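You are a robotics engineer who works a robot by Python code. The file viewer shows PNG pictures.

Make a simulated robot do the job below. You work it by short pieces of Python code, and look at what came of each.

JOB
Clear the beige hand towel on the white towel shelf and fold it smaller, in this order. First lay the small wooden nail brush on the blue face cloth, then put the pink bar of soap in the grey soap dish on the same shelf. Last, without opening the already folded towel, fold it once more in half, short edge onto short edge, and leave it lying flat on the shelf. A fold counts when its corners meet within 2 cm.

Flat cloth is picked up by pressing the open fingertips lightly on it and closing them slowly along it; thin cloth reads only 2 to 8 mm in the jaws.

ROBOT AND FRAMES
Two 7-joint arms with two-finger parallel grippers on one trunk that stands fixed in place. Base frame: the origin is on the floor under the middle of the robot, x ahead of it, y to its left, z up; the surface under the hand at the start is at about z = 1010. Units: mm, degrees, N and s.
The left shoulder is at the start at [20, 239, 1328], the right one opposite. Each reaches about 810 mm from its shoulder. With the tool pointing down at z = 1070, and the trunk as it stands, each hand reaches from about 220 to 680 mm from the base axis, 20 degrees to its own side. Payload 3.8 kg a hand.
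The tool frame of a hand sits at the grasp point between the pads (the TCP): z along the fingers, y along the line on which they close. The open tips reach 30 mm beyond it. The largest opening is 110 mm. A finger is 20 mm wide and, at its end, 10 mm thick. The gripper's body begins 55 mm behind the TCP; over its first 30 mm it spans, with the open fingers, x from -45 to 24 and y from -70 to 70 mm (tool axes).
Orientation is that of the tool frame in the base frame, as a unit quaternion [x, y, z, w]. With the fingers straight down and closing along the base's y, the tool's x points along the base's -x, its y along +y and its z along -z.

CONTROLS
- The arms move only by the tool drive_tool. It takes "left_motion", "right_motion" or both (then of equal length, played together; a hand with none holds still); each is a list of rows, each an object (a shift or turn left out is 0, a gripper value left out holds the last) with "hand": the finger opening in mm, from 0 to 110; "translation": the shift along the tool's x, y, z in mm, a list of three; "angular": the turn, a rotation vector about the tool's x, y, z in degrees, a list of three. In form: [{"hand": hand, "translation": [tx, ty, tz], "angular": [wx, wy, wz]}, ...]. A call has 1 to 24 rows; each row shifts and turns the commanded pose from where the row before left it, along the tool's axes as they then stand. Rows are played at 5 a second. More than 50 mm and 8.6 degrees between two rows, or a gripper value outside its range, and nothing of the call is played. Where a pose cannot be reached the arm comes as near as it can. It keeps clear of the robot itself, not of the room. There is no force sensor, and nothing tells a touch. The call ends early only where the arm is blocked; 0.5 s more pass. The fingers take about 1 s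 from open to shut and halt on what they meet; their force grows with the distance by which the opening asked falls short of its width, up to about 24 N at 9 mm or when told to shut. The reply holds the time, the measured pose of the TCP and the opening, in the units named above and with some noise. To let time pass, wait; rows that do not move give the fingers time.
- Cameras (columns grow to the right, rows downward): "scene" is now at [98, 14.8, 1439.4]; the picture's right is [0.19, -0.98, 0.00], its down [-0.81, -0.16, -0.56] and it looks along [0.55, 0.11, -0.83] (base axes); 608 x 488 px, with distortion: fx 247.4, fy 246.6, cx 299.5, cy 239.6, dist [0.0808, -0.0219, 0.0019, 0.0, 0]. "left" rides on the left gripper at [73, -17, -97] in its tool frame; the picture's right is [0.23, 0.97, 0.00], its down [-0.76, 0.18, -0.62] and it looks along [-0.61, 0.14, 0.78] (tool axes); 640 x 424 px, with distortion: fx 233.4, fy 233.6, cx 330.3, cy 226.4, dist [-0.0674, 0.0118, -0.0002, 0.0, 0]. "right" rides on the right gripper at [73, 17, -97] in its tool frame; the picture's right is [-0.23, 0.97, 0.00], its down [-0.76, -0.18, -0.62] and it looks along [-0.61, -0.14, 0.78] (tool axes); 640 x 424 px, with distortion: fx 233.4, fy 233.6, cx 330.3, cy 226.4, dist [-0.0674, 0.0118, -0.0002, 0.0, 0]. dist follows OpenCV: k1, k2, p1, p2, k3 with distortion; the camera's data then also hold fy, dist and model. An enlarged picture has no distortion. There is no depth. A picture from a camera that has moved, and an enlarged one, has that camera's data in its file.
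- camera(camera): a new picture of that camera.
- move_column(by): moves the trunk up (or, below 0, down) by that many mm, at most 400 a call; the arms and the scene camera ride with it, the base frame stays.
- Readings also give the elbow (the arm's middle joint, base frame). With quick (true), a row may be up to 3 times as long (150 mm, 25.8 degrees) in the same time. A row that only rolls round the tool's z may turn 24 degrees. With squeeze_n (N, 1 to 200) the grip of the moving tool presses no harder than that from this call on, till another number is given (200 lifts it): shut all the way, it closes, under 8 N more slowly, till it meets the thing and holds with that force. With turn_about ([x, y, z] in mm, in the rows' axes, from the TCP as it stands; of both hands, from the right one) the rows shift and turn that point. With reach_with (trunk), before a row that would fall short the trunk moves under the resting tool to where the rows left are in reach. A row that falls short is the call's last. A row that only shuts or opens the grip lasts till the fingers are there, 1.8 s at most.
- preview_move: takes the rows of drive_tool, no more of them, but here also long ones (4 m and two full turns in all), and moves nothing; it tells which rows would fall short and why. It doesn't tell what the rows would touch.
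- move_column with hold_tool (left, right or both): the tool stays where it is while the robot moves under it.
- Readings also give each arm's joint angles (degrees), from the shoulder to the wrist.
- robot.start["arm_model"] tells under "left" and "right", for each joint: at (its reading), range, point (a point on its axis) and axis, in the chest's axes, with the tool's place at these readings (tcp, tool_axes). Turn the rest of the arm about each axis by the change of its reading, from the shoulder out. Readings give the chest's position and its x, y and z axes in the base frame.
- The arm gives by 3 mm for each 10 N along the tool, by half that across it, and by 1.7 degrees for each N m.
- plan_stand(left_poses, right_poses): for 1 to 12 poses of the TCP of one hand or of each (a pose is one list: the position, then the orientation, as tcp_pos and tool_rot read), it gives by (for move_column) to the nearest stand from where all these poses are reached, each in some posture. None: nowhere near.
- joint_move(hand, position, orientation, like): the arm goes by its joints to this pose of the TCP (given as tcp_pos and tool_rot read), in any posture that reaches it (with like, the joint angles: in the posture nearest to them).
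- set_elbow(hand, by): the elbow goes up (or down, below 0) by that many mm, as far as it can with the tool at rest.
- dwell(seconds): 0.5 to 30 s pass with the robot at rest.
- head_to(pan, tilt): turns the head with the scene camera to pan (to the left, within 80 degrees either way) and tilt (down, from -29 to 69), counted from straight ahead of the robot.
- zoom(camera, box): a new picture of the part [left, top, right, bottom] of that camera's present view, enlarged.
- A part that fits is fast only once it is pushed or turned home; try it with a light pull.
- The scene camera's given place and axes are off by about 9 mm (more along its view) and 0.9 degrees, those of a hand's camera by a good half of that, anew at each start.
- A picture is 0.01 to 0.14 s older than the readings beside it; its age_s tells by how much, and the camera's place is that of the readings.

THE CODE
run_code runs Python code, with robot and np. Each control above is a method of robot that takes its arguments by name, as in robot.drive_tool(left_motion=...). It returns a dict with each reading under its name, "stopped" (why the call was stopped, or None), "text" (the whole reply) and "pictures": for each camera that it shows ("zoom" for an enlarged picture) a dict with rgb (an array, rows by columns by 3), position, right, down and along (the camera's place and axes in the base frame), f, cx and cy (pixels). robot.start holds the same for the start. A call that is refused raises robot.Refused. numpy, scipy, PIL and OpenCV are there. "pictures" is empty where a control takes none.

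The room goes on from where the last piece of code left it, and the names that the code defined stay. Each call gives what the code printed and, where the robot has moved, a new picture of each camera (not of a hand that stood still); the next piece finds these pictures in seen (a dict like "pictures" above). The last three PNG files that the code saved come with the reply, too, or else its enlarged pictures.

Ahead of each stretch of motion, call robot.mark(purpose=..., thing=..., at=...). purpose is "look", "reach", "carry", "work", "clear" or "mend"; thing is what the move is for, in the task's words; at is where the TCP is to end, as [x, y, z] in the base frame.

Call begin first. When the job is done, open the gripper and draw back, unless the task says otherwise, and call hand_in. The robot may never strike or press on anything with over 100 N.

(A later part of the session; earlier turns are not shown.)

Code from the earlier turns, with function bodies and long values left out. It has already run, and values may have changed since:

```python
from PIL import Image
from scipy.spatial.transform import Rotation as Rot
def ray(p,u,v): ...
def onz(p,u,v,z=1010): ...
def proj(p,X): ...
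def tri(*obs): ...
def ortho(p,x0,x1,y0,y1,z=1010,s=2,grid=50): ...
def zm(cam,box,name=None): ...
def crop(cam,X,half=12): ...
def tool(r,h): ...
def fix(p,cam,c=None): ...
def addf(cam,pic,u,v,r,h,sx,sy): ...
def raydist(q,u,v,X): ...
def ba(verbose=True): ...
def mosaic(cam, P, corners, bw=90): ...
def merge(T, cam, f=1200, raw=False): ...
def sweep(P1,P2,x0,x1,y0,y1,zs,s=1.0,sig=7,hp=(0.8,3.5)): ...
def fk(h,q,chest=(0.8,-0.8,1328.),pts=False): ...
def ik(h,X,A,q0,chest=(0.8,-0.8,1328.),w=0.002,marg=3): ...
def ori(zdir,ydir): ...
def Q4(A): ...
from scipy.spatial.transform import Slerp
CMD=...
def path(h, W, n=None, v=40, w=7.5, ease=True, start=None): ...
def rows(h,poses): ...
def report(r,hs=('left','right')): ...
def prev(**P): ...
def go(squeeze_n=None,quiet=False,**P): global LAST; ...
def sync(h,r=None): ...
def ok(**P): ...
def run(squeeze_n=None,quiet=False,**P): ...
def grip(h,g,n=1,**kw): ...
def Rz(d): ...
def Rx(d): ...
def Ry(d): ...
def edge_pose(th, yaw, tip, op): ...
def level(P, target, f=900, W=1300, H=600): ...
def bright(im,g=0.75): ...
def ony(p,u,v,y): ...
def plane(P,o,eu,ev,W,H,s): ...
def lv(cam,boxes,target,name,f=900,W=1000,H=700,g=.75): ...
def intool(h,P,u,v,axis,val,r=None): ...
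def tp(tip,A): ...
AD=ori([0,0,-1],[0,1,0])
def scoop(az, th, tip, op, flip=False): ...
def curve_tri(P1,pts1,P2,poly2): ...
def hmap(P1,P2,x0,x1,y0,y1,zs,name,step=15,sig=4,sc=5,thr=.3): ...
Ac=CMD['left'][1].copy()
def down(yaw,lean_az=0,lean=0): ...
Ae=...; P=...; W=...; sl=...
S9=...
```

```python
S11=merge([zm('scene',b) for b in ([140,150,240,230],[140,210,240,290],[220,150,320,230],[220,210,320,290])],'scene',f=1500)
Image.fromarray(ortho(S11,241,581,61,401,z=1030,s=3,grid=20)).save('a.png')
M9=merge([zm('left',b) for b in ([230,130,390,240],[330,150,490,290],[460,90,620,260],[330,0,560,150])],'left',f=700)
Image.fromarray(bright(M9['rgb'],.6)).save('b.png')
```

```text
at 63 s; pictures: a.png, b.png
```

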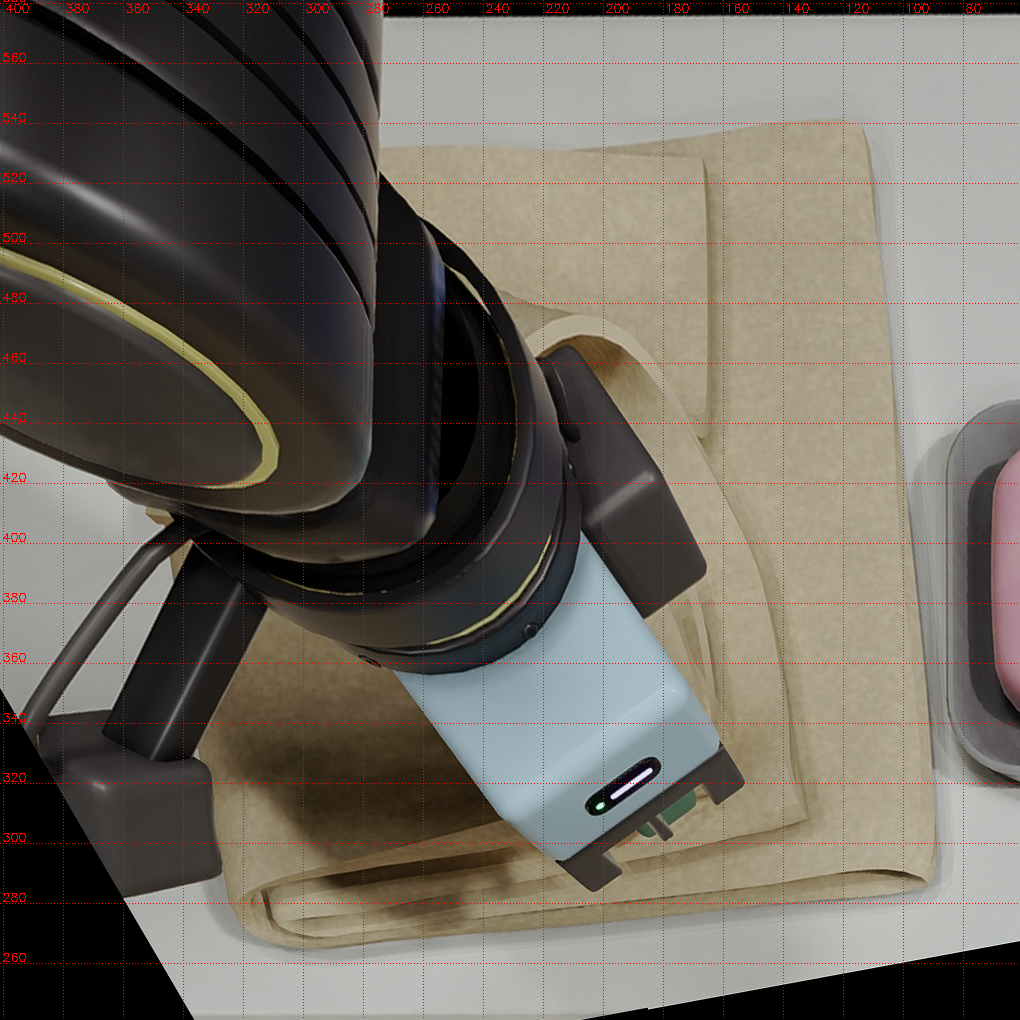

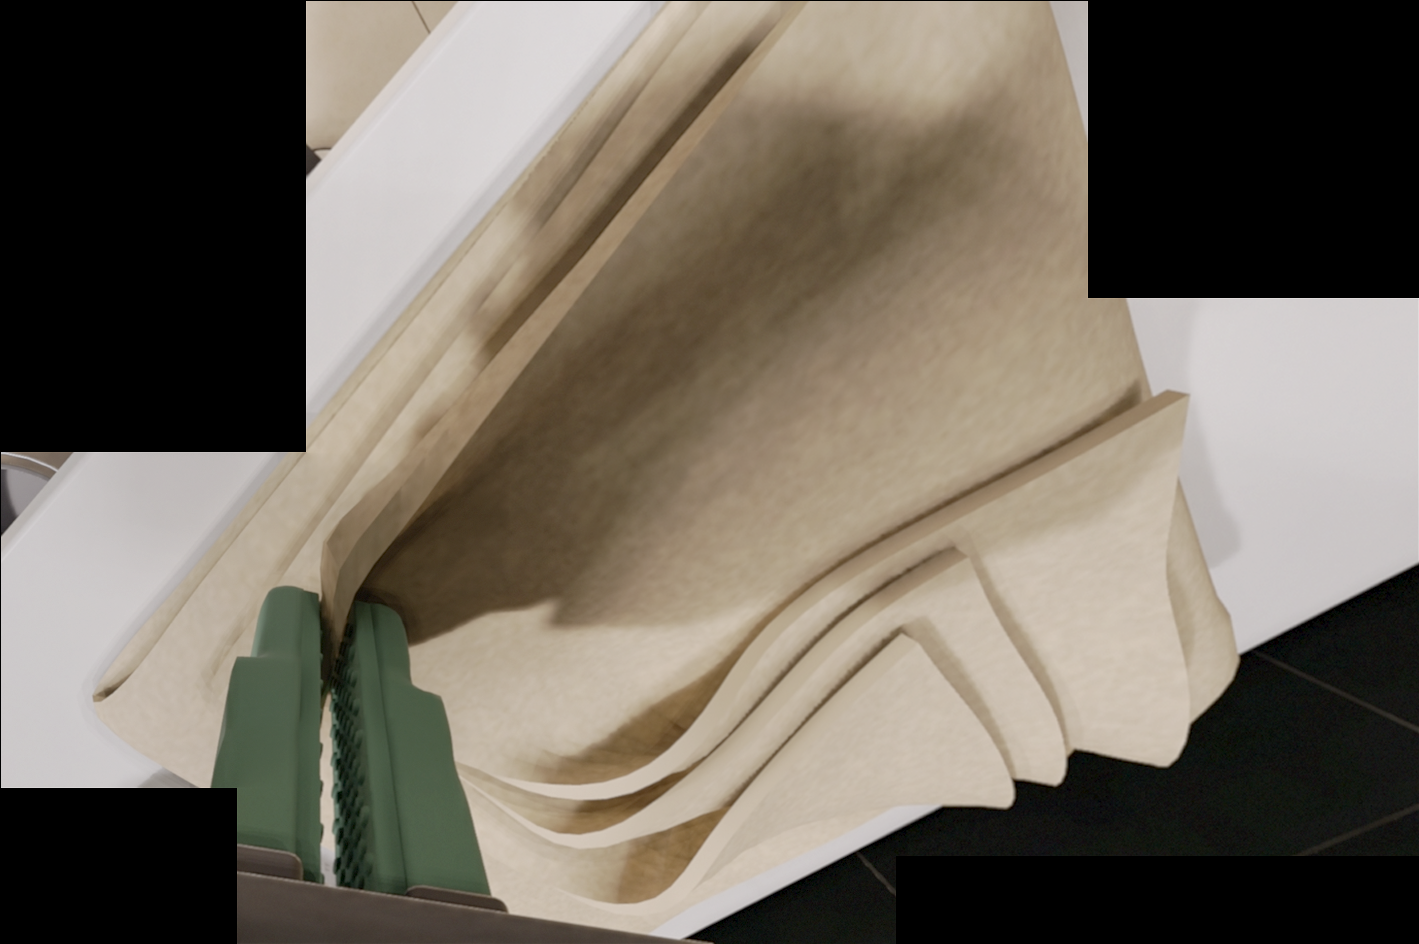

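```python
pe=tp([309,165,1052],Ae)
P=path('left',[(pe,None,None)],n=4)
P+=[[pe,Ae,12],[pe,Ae,24]]
P+=path('left',[(pe+[0,3,25],Ae,28),(pe+[12,30,60],down(-40,0,4),32)],start=P[-1],v=25)
robot.mark(purpose='clear',thing='near corner of the beige hand towel',at=P[-1][0].tolist())
r=run(left=P)
p1,A1=scoop(-50,45,[385,362,1085],36)
P=path('left',[(np.array([350,300,1150.]),Rot.from_matrix(np.array([CMD['left'][1],A1])).mean().as_matrix(),36),(p1,A1,36)],v=36)
print(len(P),p1)
robot.mark(purpose='mend',thing='far dog-ears of the beige hand towel',at=scoop(-50,40,[415,325,1055],36)[0].tolist())
r=run(left=P)
def smos(boxes=([140,150,240,230],[140,210,240,290],[220,150,320,230],[220,210,320,290])): return merge([zm('scene',list(b)) for b in boxes],'scene',f=1500)
S12=smos();V12=level(S12,[400,240,1045],f=1800,W=1200,H=950);Image.fromarray(bright(V12['rgb'],.9)).save('b.png')
M10=merge([zm('left',b) for b in ([200,130,360,240],[320,130,480,240],[200,40,360,150],[320,40,480,150],[230,190,400,290])],'left',f=800)
V10=level(M10,[415,330,1060],f=800,W=1200,H=800);Image.fromarray(bright(V10['rgb'],.7)).save('a.png')
```

```text
left tcp [ 317.3  193.  1142.9] err [-0.1  0.1  1.2] rot err 0.1 grip 32.2 q [98.2, 54.1, -97.8, 136.2, 88.4, -85.2, 42.0] elbow [230.9, 484.8, 1351.3]
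t 70.5 stopped None chest [1.0, -0.0, 1327.9]
16 [ 379.5  368.5 1118.9]
left tcp [ 378.1  368.1 1118.4] err [-1.4 -0.4 -0.5] rot err 0.4 grip 35.2 q [84.2, 95.7, -98.8, 119.1, 113.0, -39.0, 46.9] elbow [15.7, 563.0, 1323.1]
t 74.2 stopped None chest [1.1, -0.0, 1327.9]
at 74 s; pictures: scene, left, b.png, a.png
```

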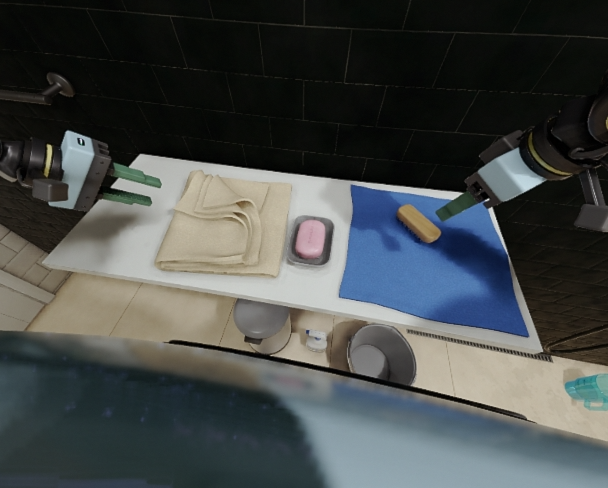

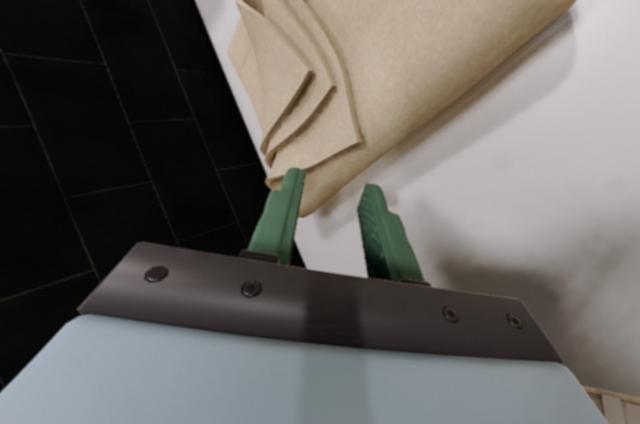

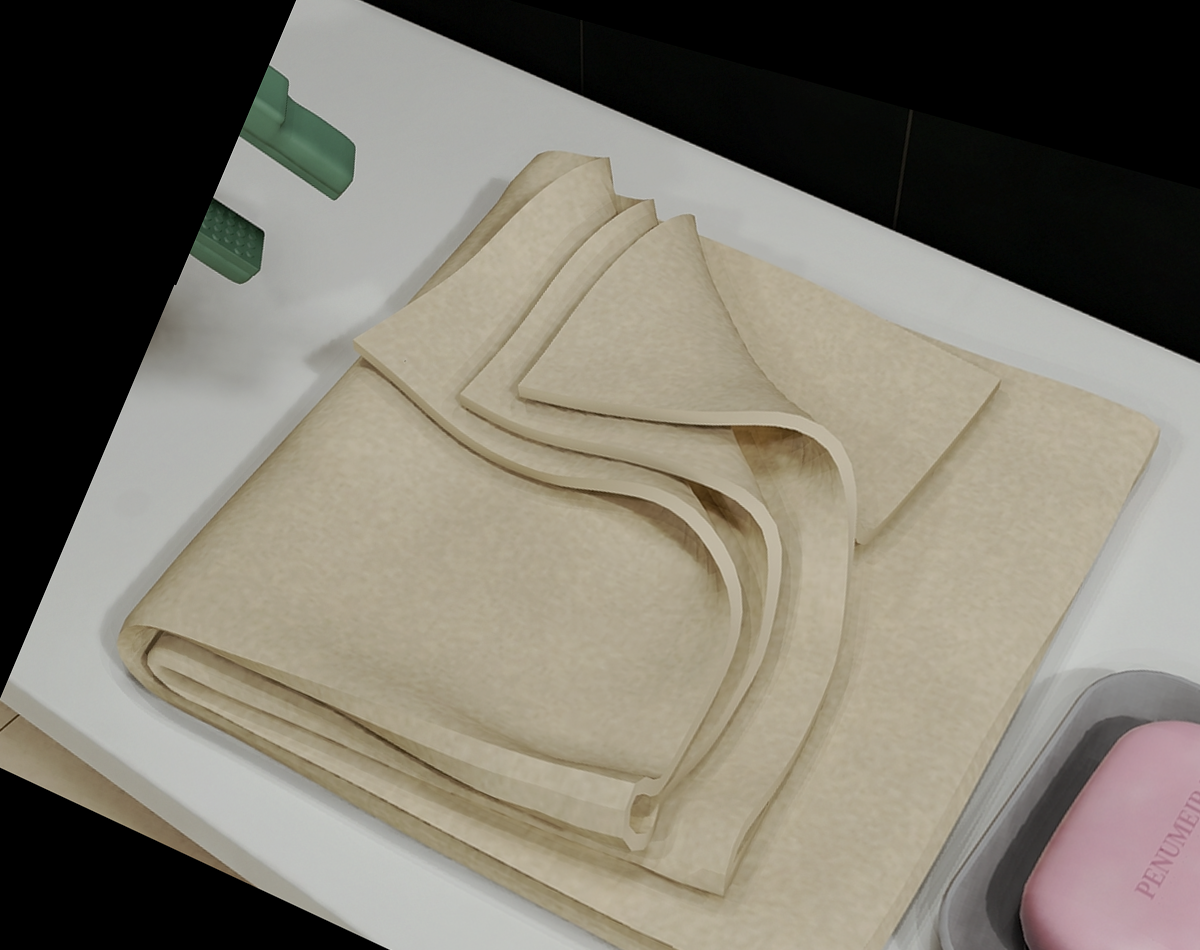

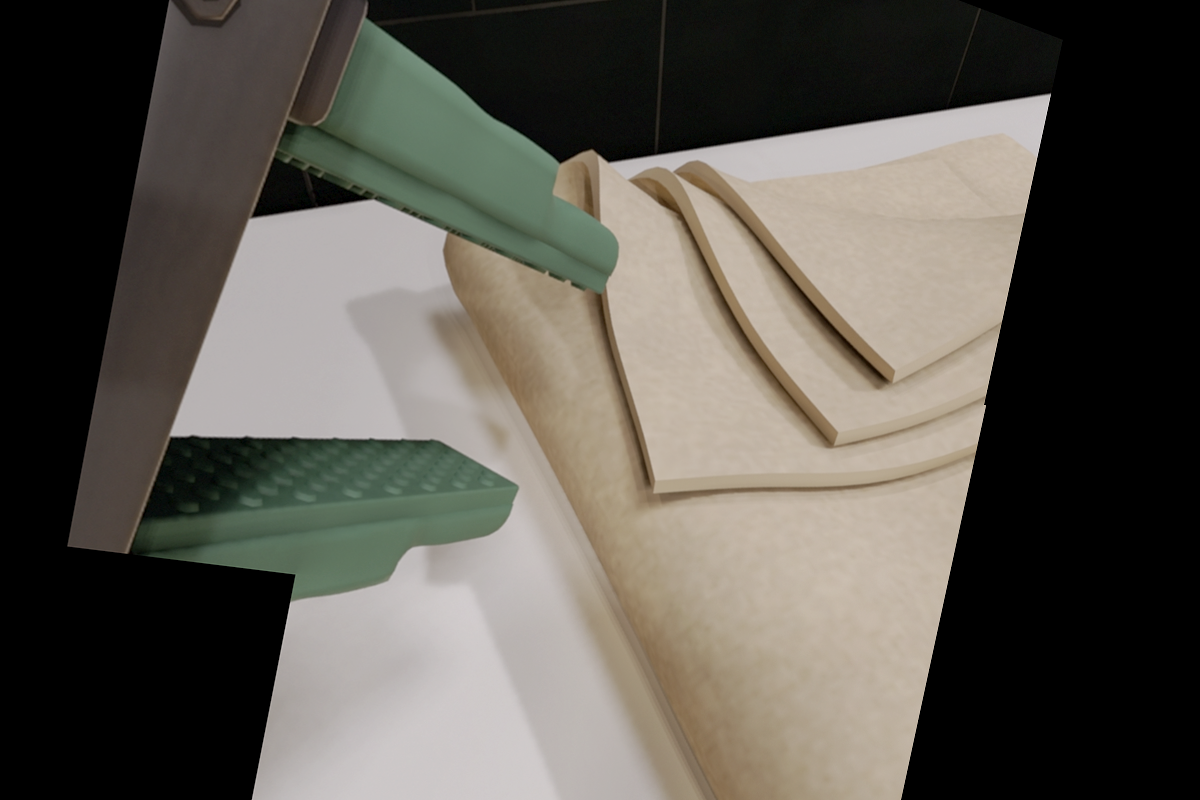

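```python
for k,a,b in (('L4 top',(354,342),(654,480)),('L3',(459,396),(836,432)),('L2',(519,386),(894,370)),('h4',(608,158),(592,151))): print(k,tri((V12,)+a,(V10,)+b))
curve_tri(V10,[(640,430),(622,360),(610,300)],V12,[(354,342),(400,308),(450,275),(490,240),(530,200),(570,172),(608,158)])
_=hmap(M10,S12,330,480,270,370,np.arange(1015,1080,1.),'a.png',step=10,sc=6,sig=4)
print('outer near',onz(V12,640,850,1046),'inner near',onz(V12,725,892,1036))
```

```text
L4 top (array([ 385.6,  326.6, 1064.2]), [0.3, 0.3])
L3 (array([ 386.5,  283.9, 1064.6]), [0.4, 0.4])
L2 (array([ 394.9,  266.9, 1071.7]), [0.0, 0.0])
h4 (array([ 496.7,  308.9, 1077.2]), [0.2, 0.2])
(640, 430) (array([ 399.5,  325.3, 1064.9]), [0.0, 0.0])
(622, 360) (array([ 420.9,  322.8, 1065.6]), [0.1, 0.1])
(610, 300) (array([ 439.4,  320.3, 1068.7]), [0.1, 0.1])
outer near [ 298.6  151.3 1046. ] inner near [ 306.7  129.7 1036. ]
at 74 s; pictures: a.png
```

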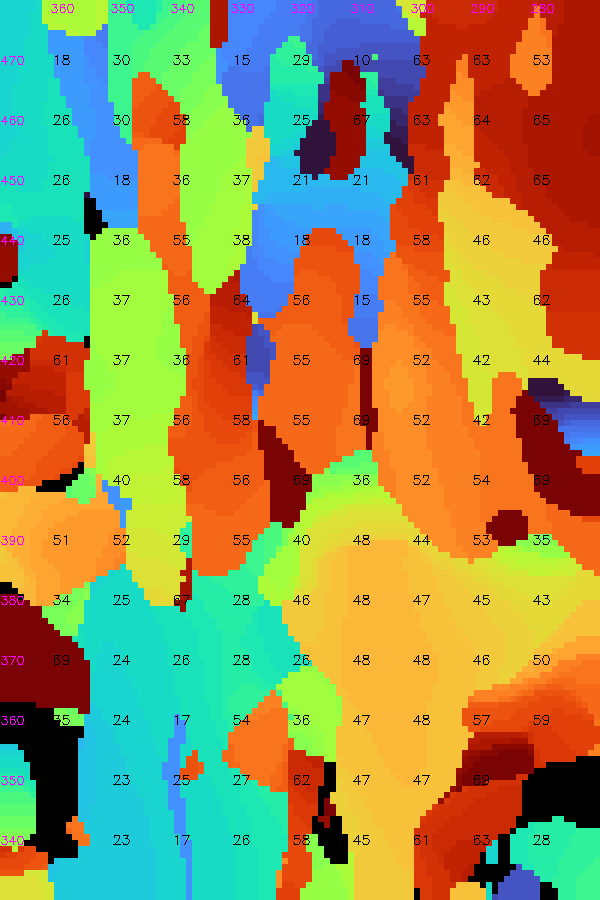

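```python
pa,Aa=scoop(-66,55,[388,337,1055],29)
pb,Ab=scoop(-66,60,[393,324,1058],29)
pc,Ac=scoop(-66,78,[393,324,1057],29)
P=path('left',[(pa,Aa,29)],n=5);P+=path('left',[(pb,Ab,29)],n=3,start=P[-1]);P+=path('left',[(pc,Ac,29)],n=4,start=P[-1])
r=run(left=P)
zz=zm('left',[250,110,430,240]);Image.fromarray(bright(zz['rgb'],.7)).save('a.png')
S9=lv('scene',([140,160,220,224],[140,195,220,259]),[395,315,1060],'b.png',f=2600,W=1000,H=800,g=.9)
```

```text
left tcp [ 396.6  317.2 1090. ] err [0.4 0.5 0.6] rot err 0.2 grip 29.9 q [91.5, 71.6, -101.8, 115.3, 90.6, -69.2, 66.8] elbow [149.7, 533.7, 1325.4]
t 77.0 stopped None chest [0.2, 0.3, 1330.9]
at 77 s; pictures: scene, left, a.png, b.png
```

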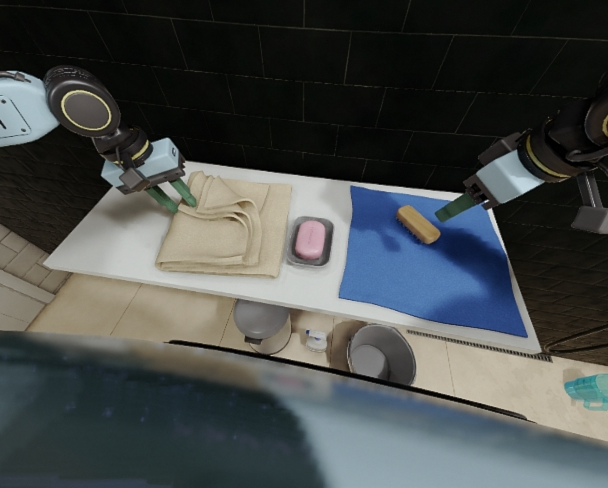

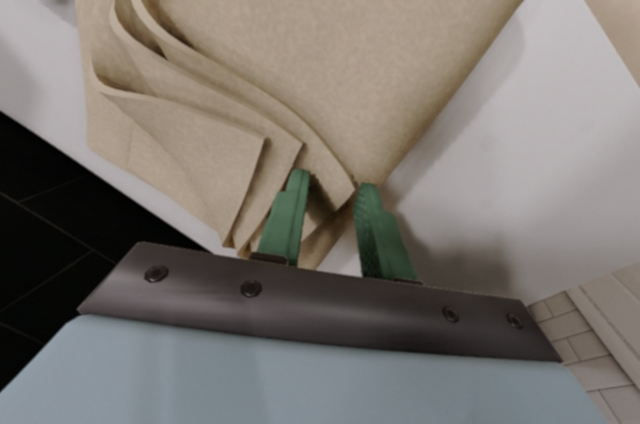

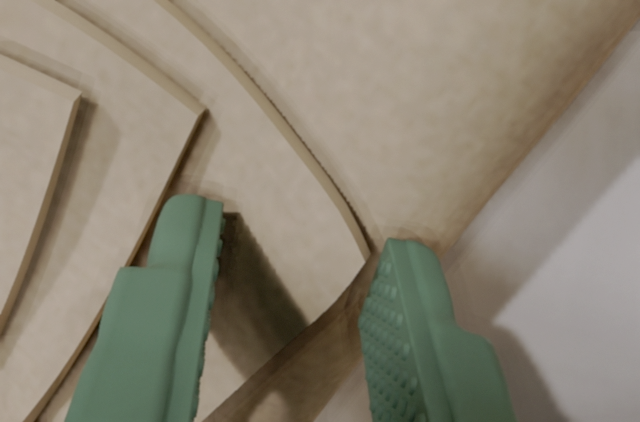

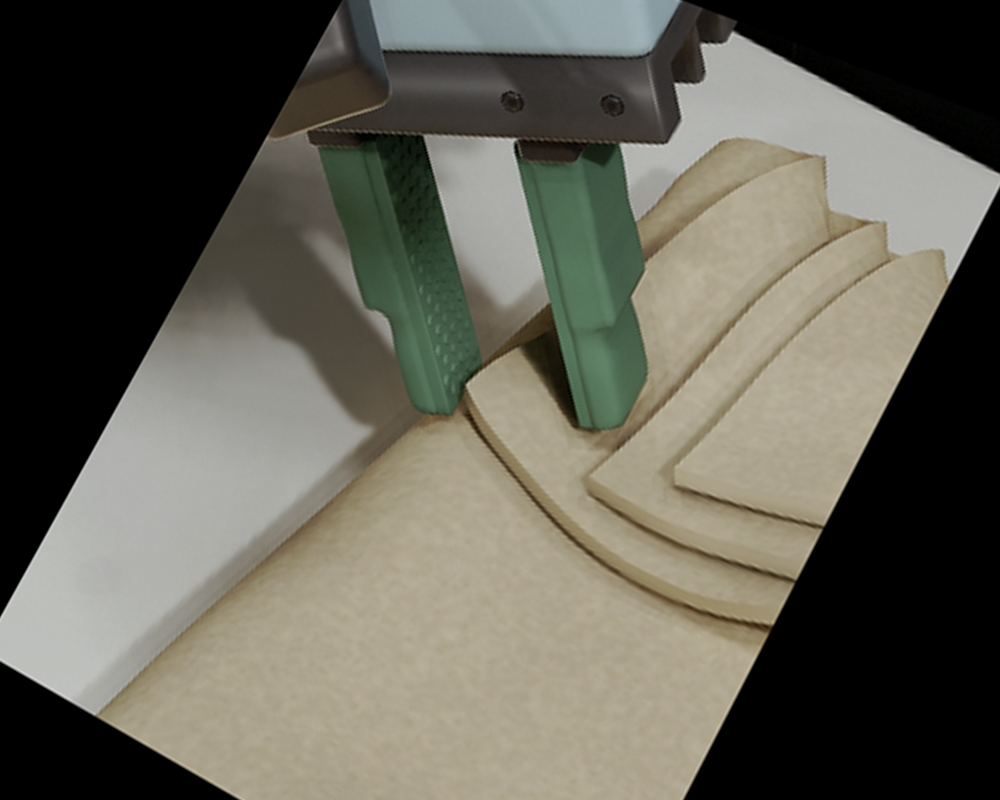

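```python
P=[]
for th,y,zu,op in ((81,324,1061,29),(82,324,1060,29),(82,323.5,1060,24),(80,323,1060,19),(78,322,1060.5,14),(75,321,1061,9),(74,320,1061.5,5)):
    z=zu-op*np.cos(np.radians(th));p,A=scoop(-66,th,[393+(324-y)*.4,y,z],op);P.append([p,A,op])
P+=[[p,A,0]]*2
r=run(left=P,squeeze_n=16)
zz=zm('left',[250,110,430,240]);Image.fromarray(bright(zz['rgb'],.7)).save('a.png')
S9=lv('scene',([140,160,220,224],[140,195,220,259]),[395,315,1060],'b.png',f=2600,W=1000,H=800,g=.9)
```

```text
left tcp [ 391.9  326.3 1090.6] err [-0.3  0.9  1. ] rot err 0.3 grip 3.0 q [90.2, 75.3, -100.8, 115.8, 92.7, -66.3, 62.8] elbow [130.5, 541.1, 1325.9]
t 79.5 stopped None chest [0.0, 0.4, 1330.9]
at 80 s; pictures: scene, left, a.png, b.png
```

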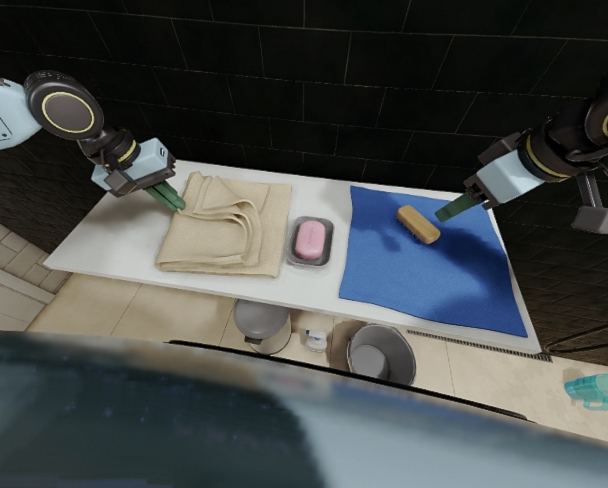

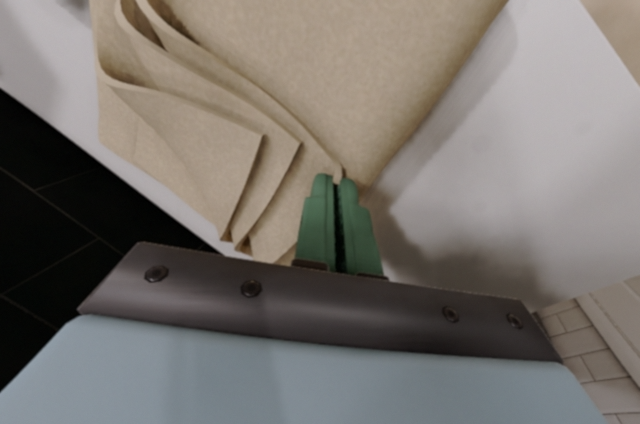

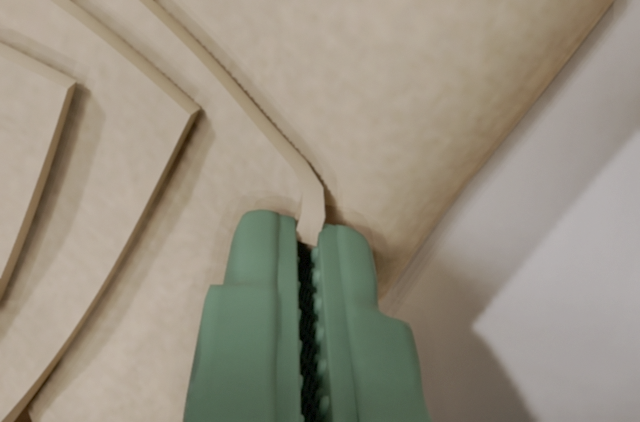

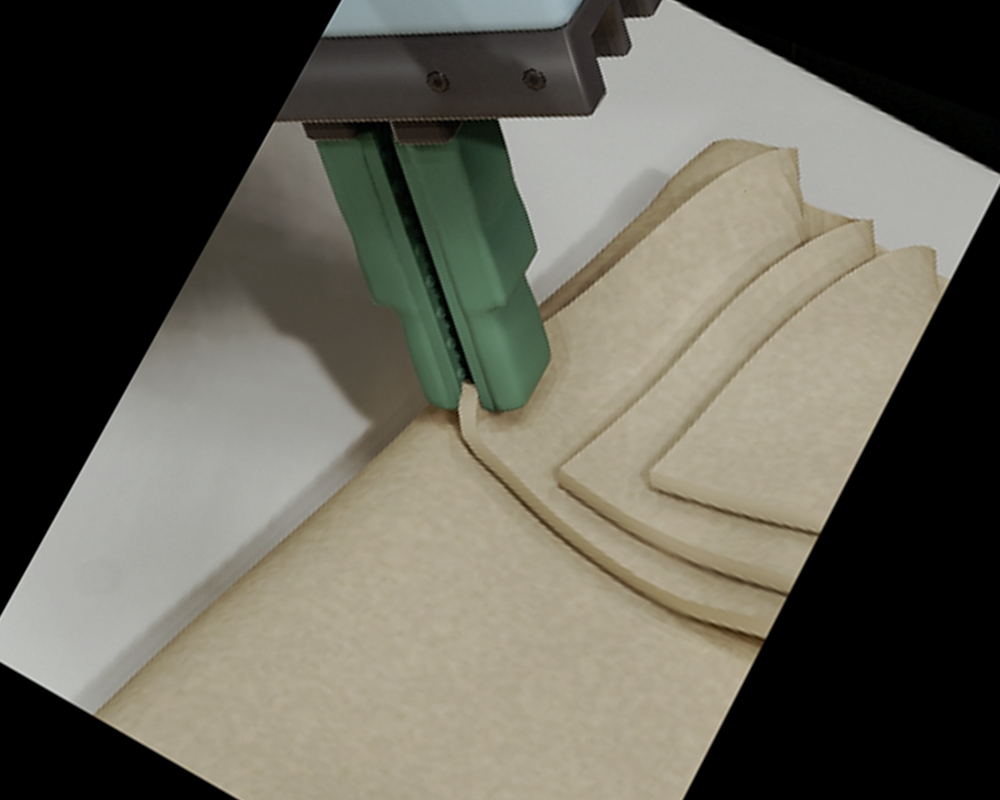

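```python
Ac=CMD['left'][1].copy();Ae=down(45,20,10);sl=Slerp([0,1],Rot.from_matrix([Ac,Ae]))
W=[(tp(t,sl(f).as_matrix()),sl(f).as_matrix(),0) for t,f in (([410,302,1098],.15),([448,264,1126],.5),([488,224,1110],.85),([508,202,1080],1))]
P=path('left',W,v=17,w=6.5);print(len(P))
robot.mark(purpose='mend',thing='far dog-ears of the beige hand towel',at=W[-1][0].tolist())
r=run(left=P)
S13=smos();V13=level(S13,[420,230,1045],f=1800,W=1200,H=950);Image.fromarray(bright(V13['rgb'],.9)).save('b.png')
M11=merge([zm('left',b) for b in ([160,130,330,250],[300,130,480,250],[160,20,330,150],[300,20,480,150])],'left',f=700)
Image.fromarray(bright(M11['rgb'],.7)).save('a.png')
```

```text
16
left tcp [ 502.4  200.2 1109.5] err [-0.7 -0.  -0. ] rot err 0.5 grip 3.0 q [95.6, 39.1, -103.4, 97.2, 83.2, -77.7, 103.8] elbow [287.8, 420.7, 1349.6]
t 83.1 stopped None chest [0.2, -1.1, 1328.7]
at 83 s; pictures: scene, left, b.png, a.png
```

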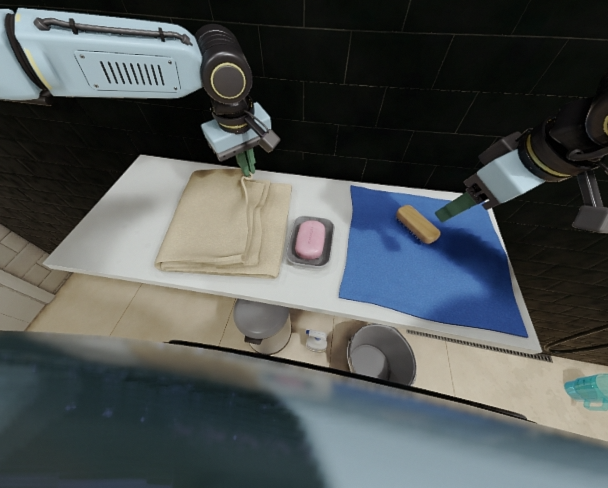

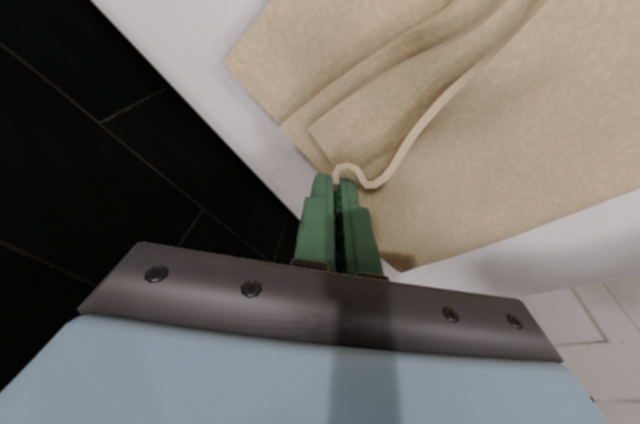

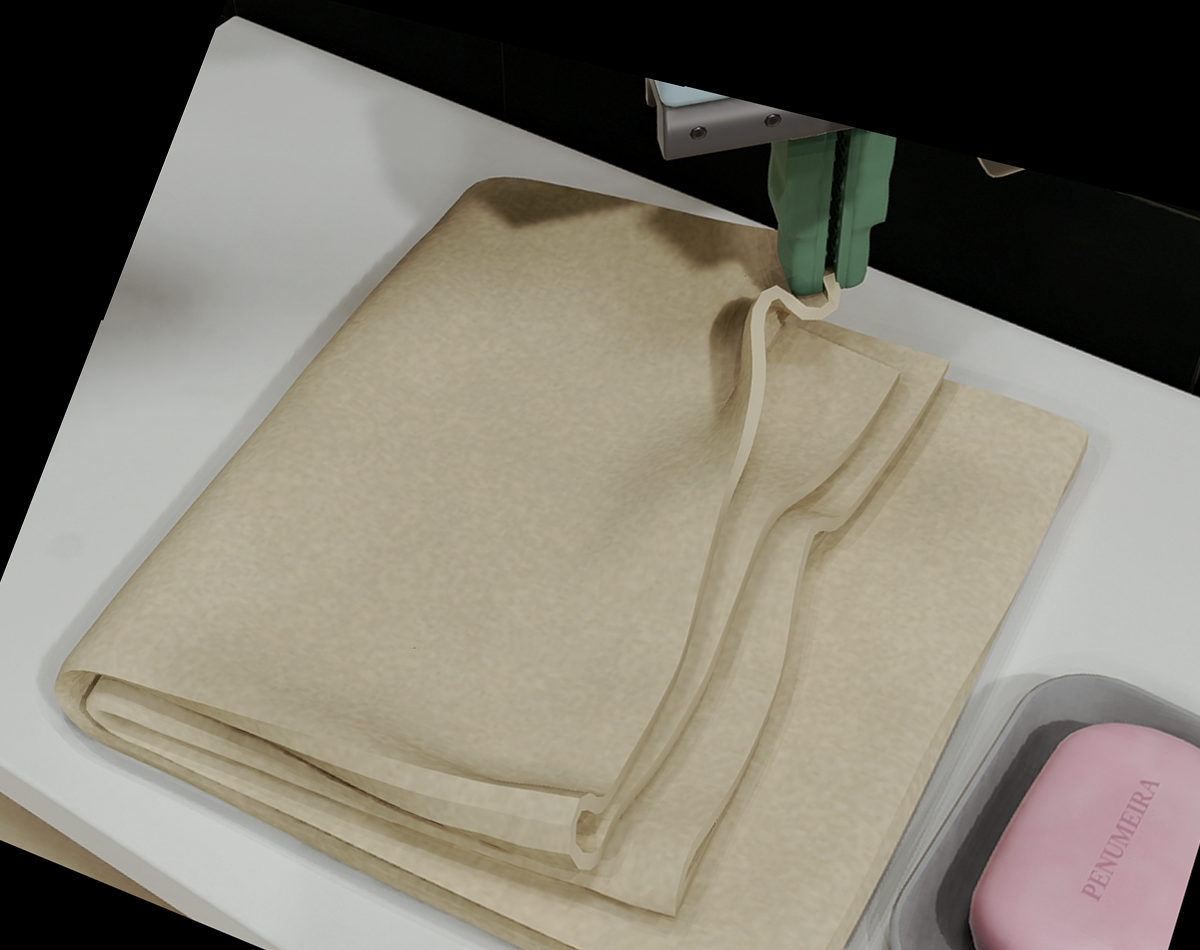

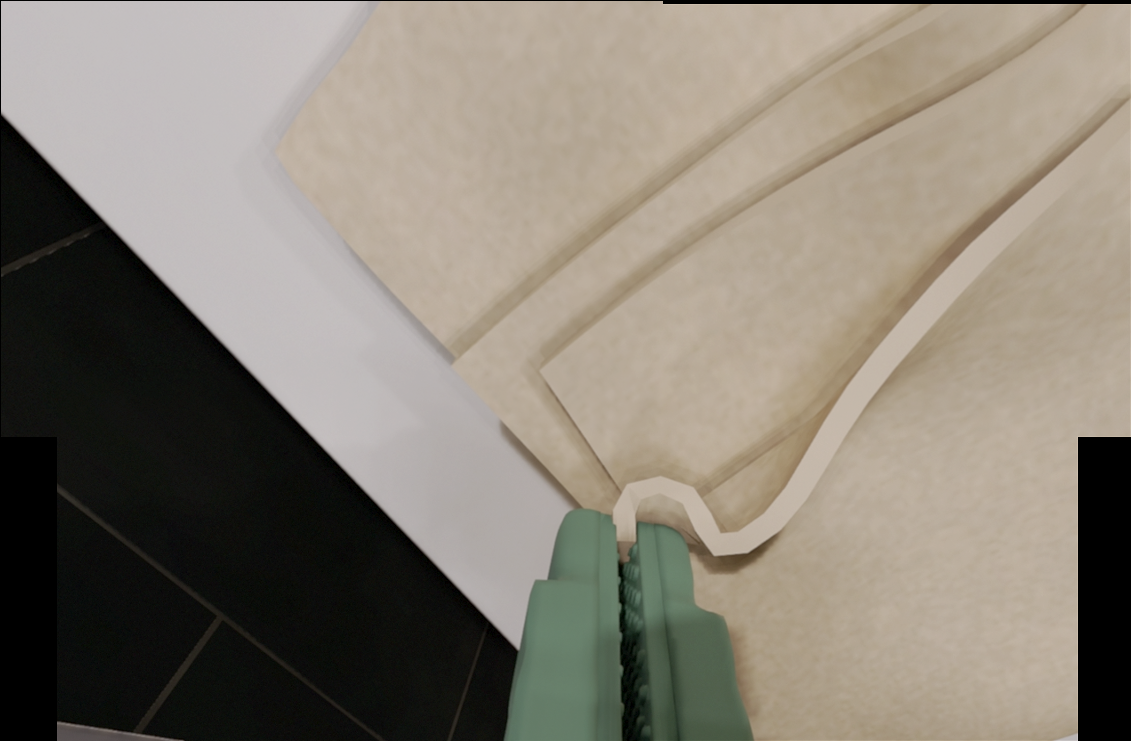

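```python
for k,a,b in (('A',(948,362),(452,363)),('B',(899,371),(541,372)),('crease far',(1088,432),(276,155))): print(k,tri((V13,)+a,(M11,)+b))
Image.fromarray(ortho(S13,241,581,61,401,z=1038,s=3,grid=20)).save('a.png')
V=lv('scene',([225,160,285,208],),[500,180,1045],'b.png',f=4500,W=1100,H=850,g=.9)
```

```text
A (array([ 527.7,  162.7, 1045.9]), [0.6, 0.6])
B (array([ 509.8,  172.6, 1050.6]), [0.8, 0.8])
crease far (array([ 540.5,  114.9, 1028.2]), [1.1, 1.1])
at 83 s; pictures: a.png, b.png
```

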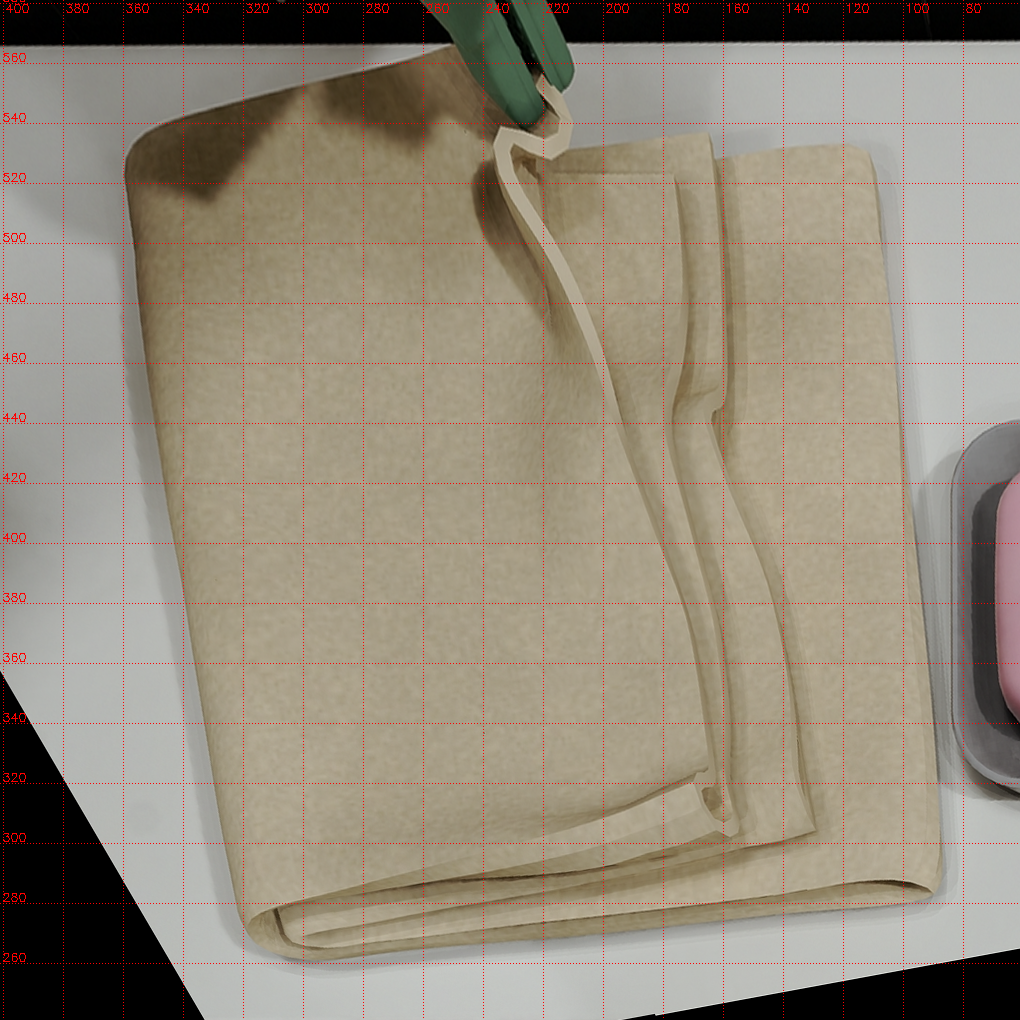

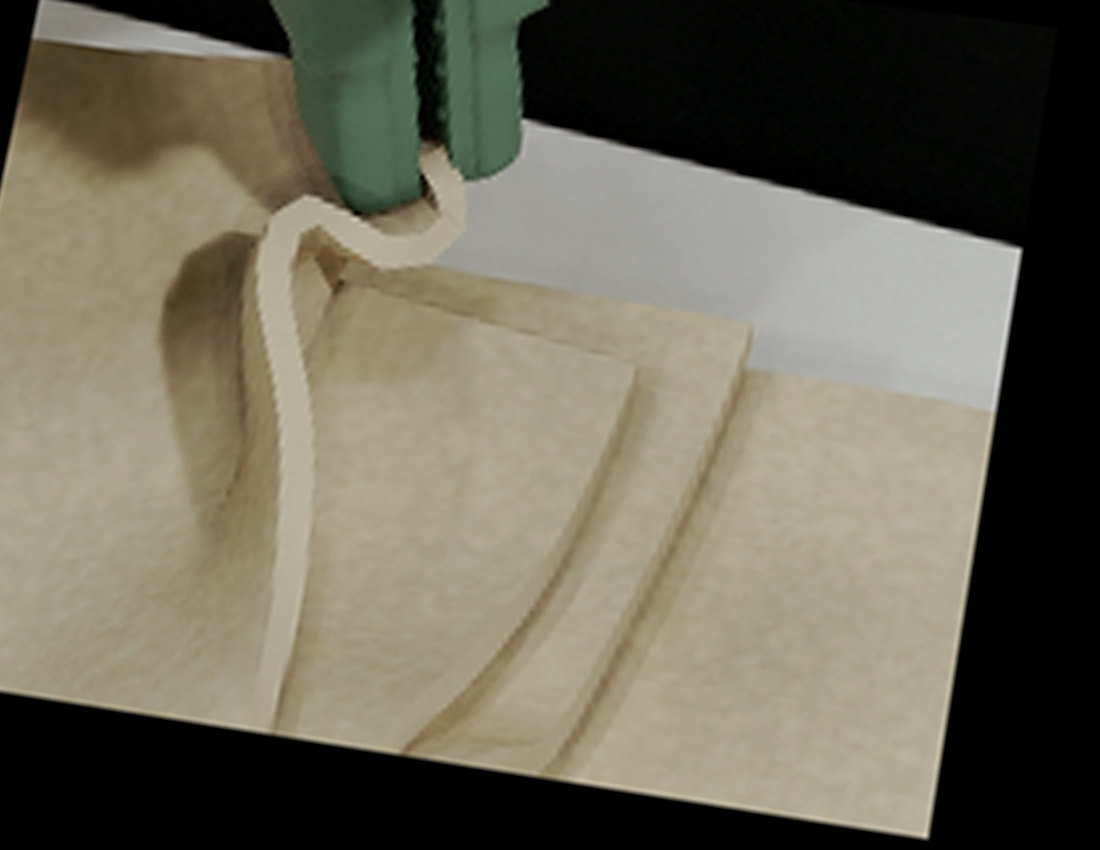

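```python
Ae=down(45,20,2)
P=path('left',[(tp([500,190,1060],Ae),Ae,0),(tp([498,188,1049],Ae),Ae,0)],n=4)
P+=path('left',[(tp([517,175,1048],Ae),Ae,0)],n=6,start=P[-1])
robot.mark(purpose='mend',thing='far corner of the beige hand towel',at=P[-1][0].tolist())
r=run(left=P)
S14=smos();V14=level(S14,[490,190,1045],f=3600,W=1200,H=950);Image.fromarray(bright(V14['rgb'],.9)).save('b.png')
M12=merge([zm('left',b) for b in ([160,130,330,250],[300,130,480,250],[160,20,330,150],[300,20,480,150])],'left',f=700)
Image.fromarray(bright(M12['rgb'],.7)).save('a.png')
```

```text
left tcp [ 514.4  174.2 1077.2] err [-1.6 -0.4 -0.8] rot err 0.4 grip 3.0 q [92.5, 31.8, -104.0, 85.2, 91.0, -77.1, 98.3] elbow [307.4, 381.3, 1329.9]
t 85.4 stopped None chest [-0.3, 0.4, 1324.8]
at 85 s; pictures: scene, left, b.png, a.png
```

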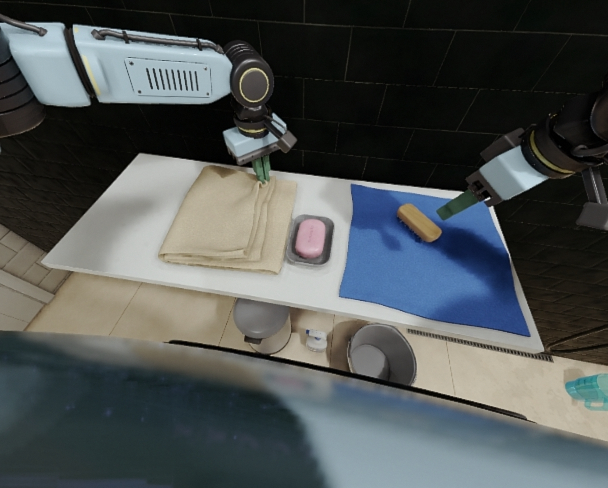

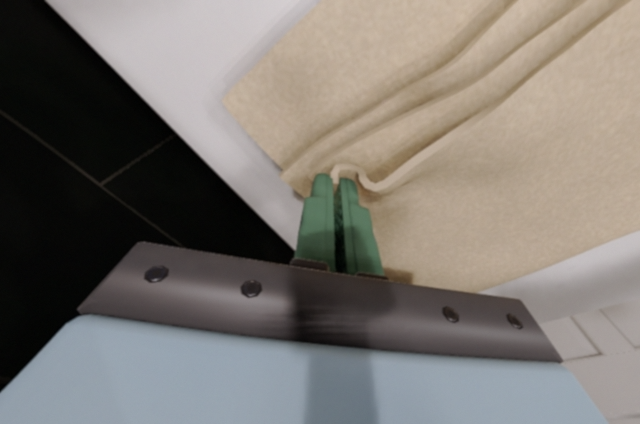

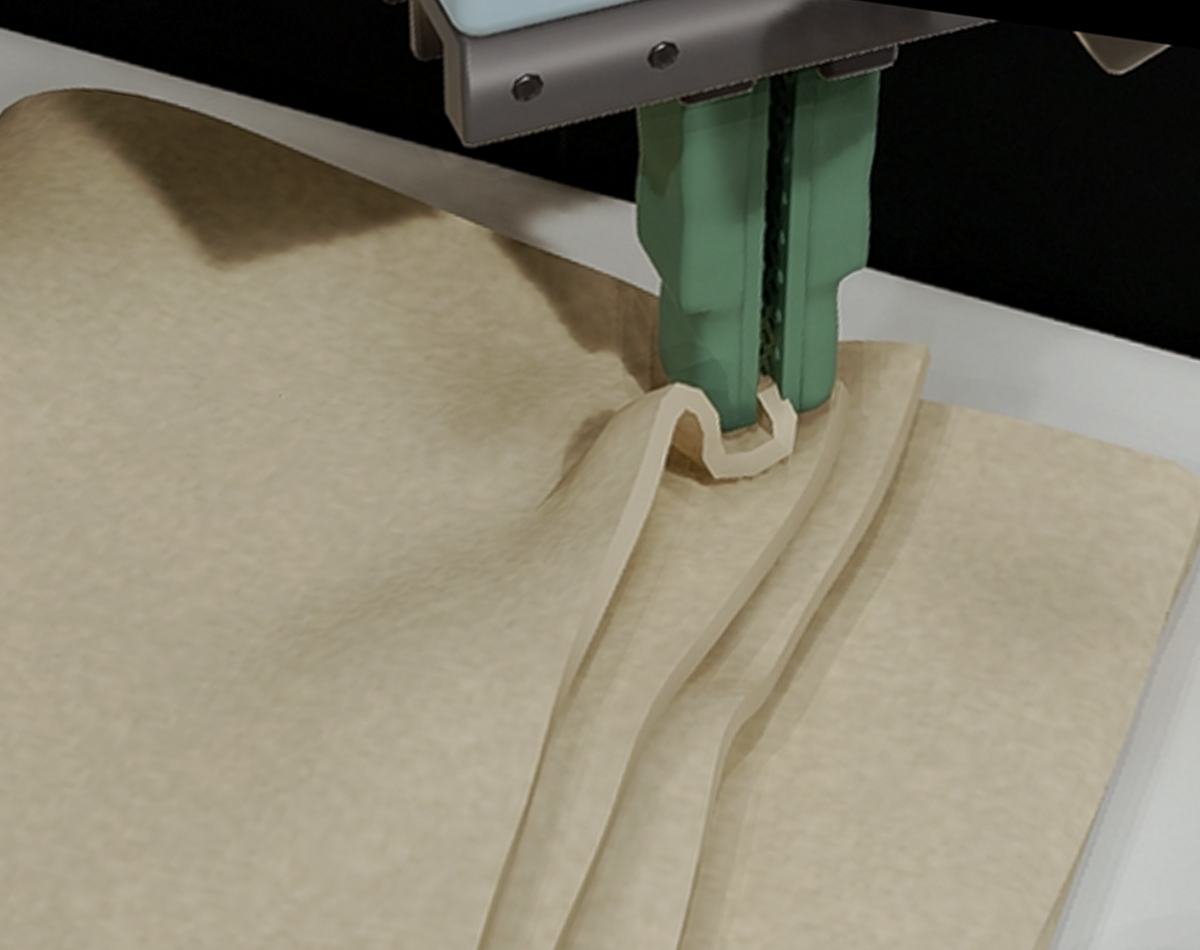

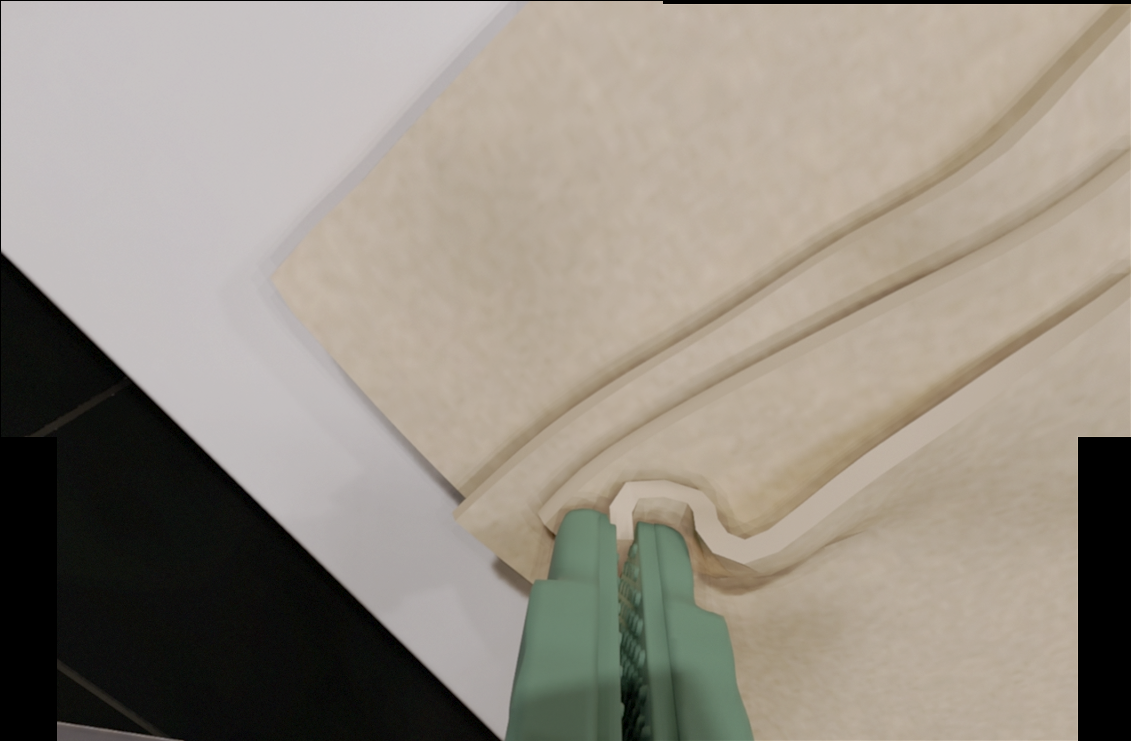

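```python
for k,a,b in (('L2',(928,347),(454,517)),('L3',(838,383),(539,515)),('crease far',(1200,480),(272,283))): print(k,tri((V14,)+a,(M12,)+b))
Image.fromarray(ortho(S14,251,591,41,401,z=1030,s=3,grid=20)).save('a.png')
```

```text
L2 (array([ 536.9,  150.6, 1050.3]), [0.4, 0.4])
L3 (array([ 523.3,  160.6, 1048.7]), [0.7, 0.7])
crease far (array([ 545. ,  103.1, 1030.5]), [0.5, 0.5])
at 85 s; pictures: a.png
```

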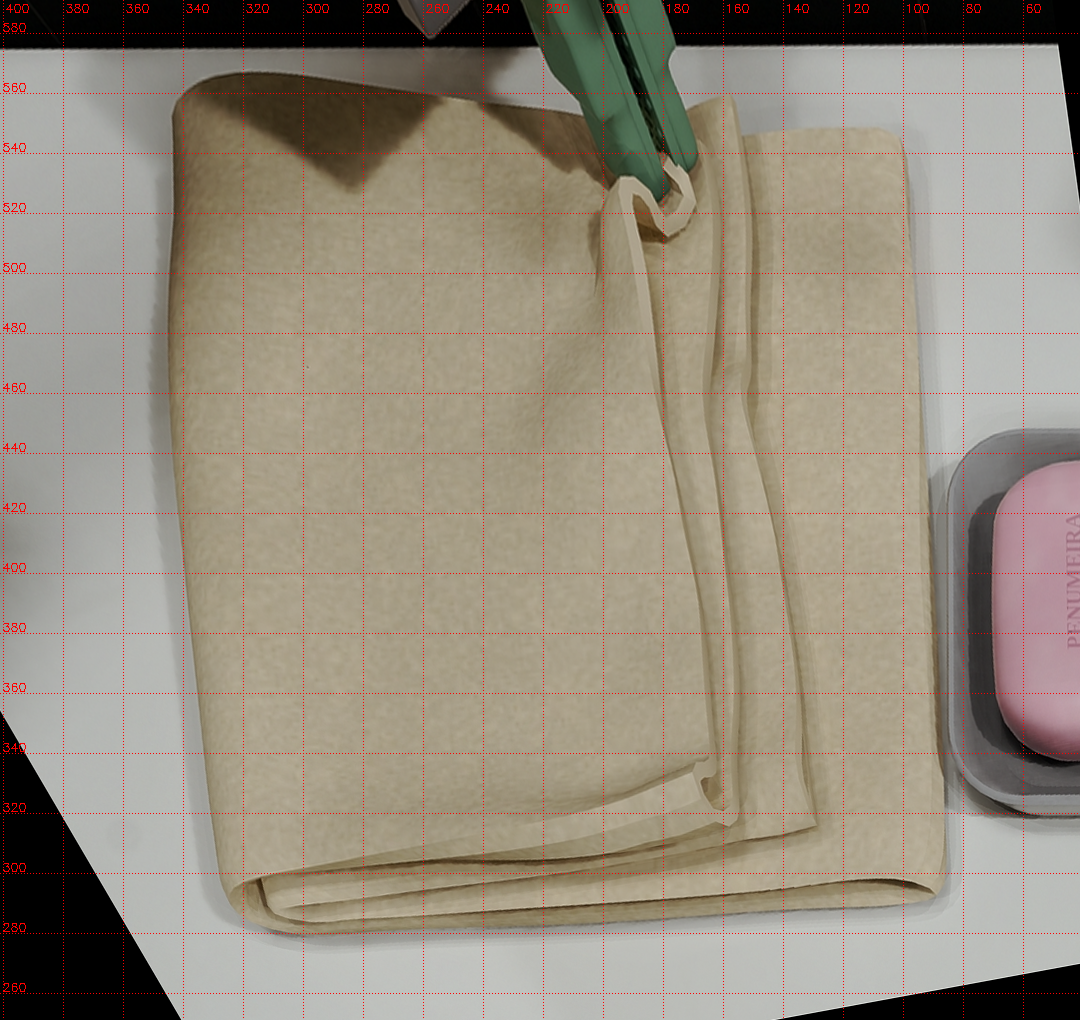

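```python
Ae=down(45,20,5)
pe=tp([526,164,1059],Ae)
P=path('left',[(tp([519,172,1058],Ae),Ae,0),(pe,Ae,0)],n=4)
P+=[[pe,Ae,10],[pe+[0,0,2],Ae,20]]
A2=down(25,70,18)
P+=path('left',[(pe+[-2,-2,22],Ae,24),(pe+[-25,-25,50],A2,36)],start=P[-1],v=25)
robot.mark(purpose='clear',thing='far corner of the beige hand towel',at=P[-1][0].tolist())
r=run(left=P)
S15=smos();V15=level(S15,[420,190,1045],f=2200,W=1200,H=1000);Image.fromarray(bright(V15['rgb'],.9)).save('b.png')
M13=merge([zm('left',b) for b in ([200,130,380,250],[340,130,540,270],[200,20,380,150],[340,20,540,150])],'left',f=700)
Image.fromarray(bright(M13['rgb'],.7)).save('a.png')
```

```text
left tcp [ 497.5  140.9 1138.6] err [-1.   2.8 -0.3] rot err 0.3 grip 35.4 q [101.3, 22.3, -107.0, 89.3, 87.9, -90.5, 90.7] elbow [322.9, 334.4, 1376.9]
t 88.6 stopped None chest [-0.0, -0.2, 1326.6]
at 89 s; pictures: scene, left, b.png, a.png
```

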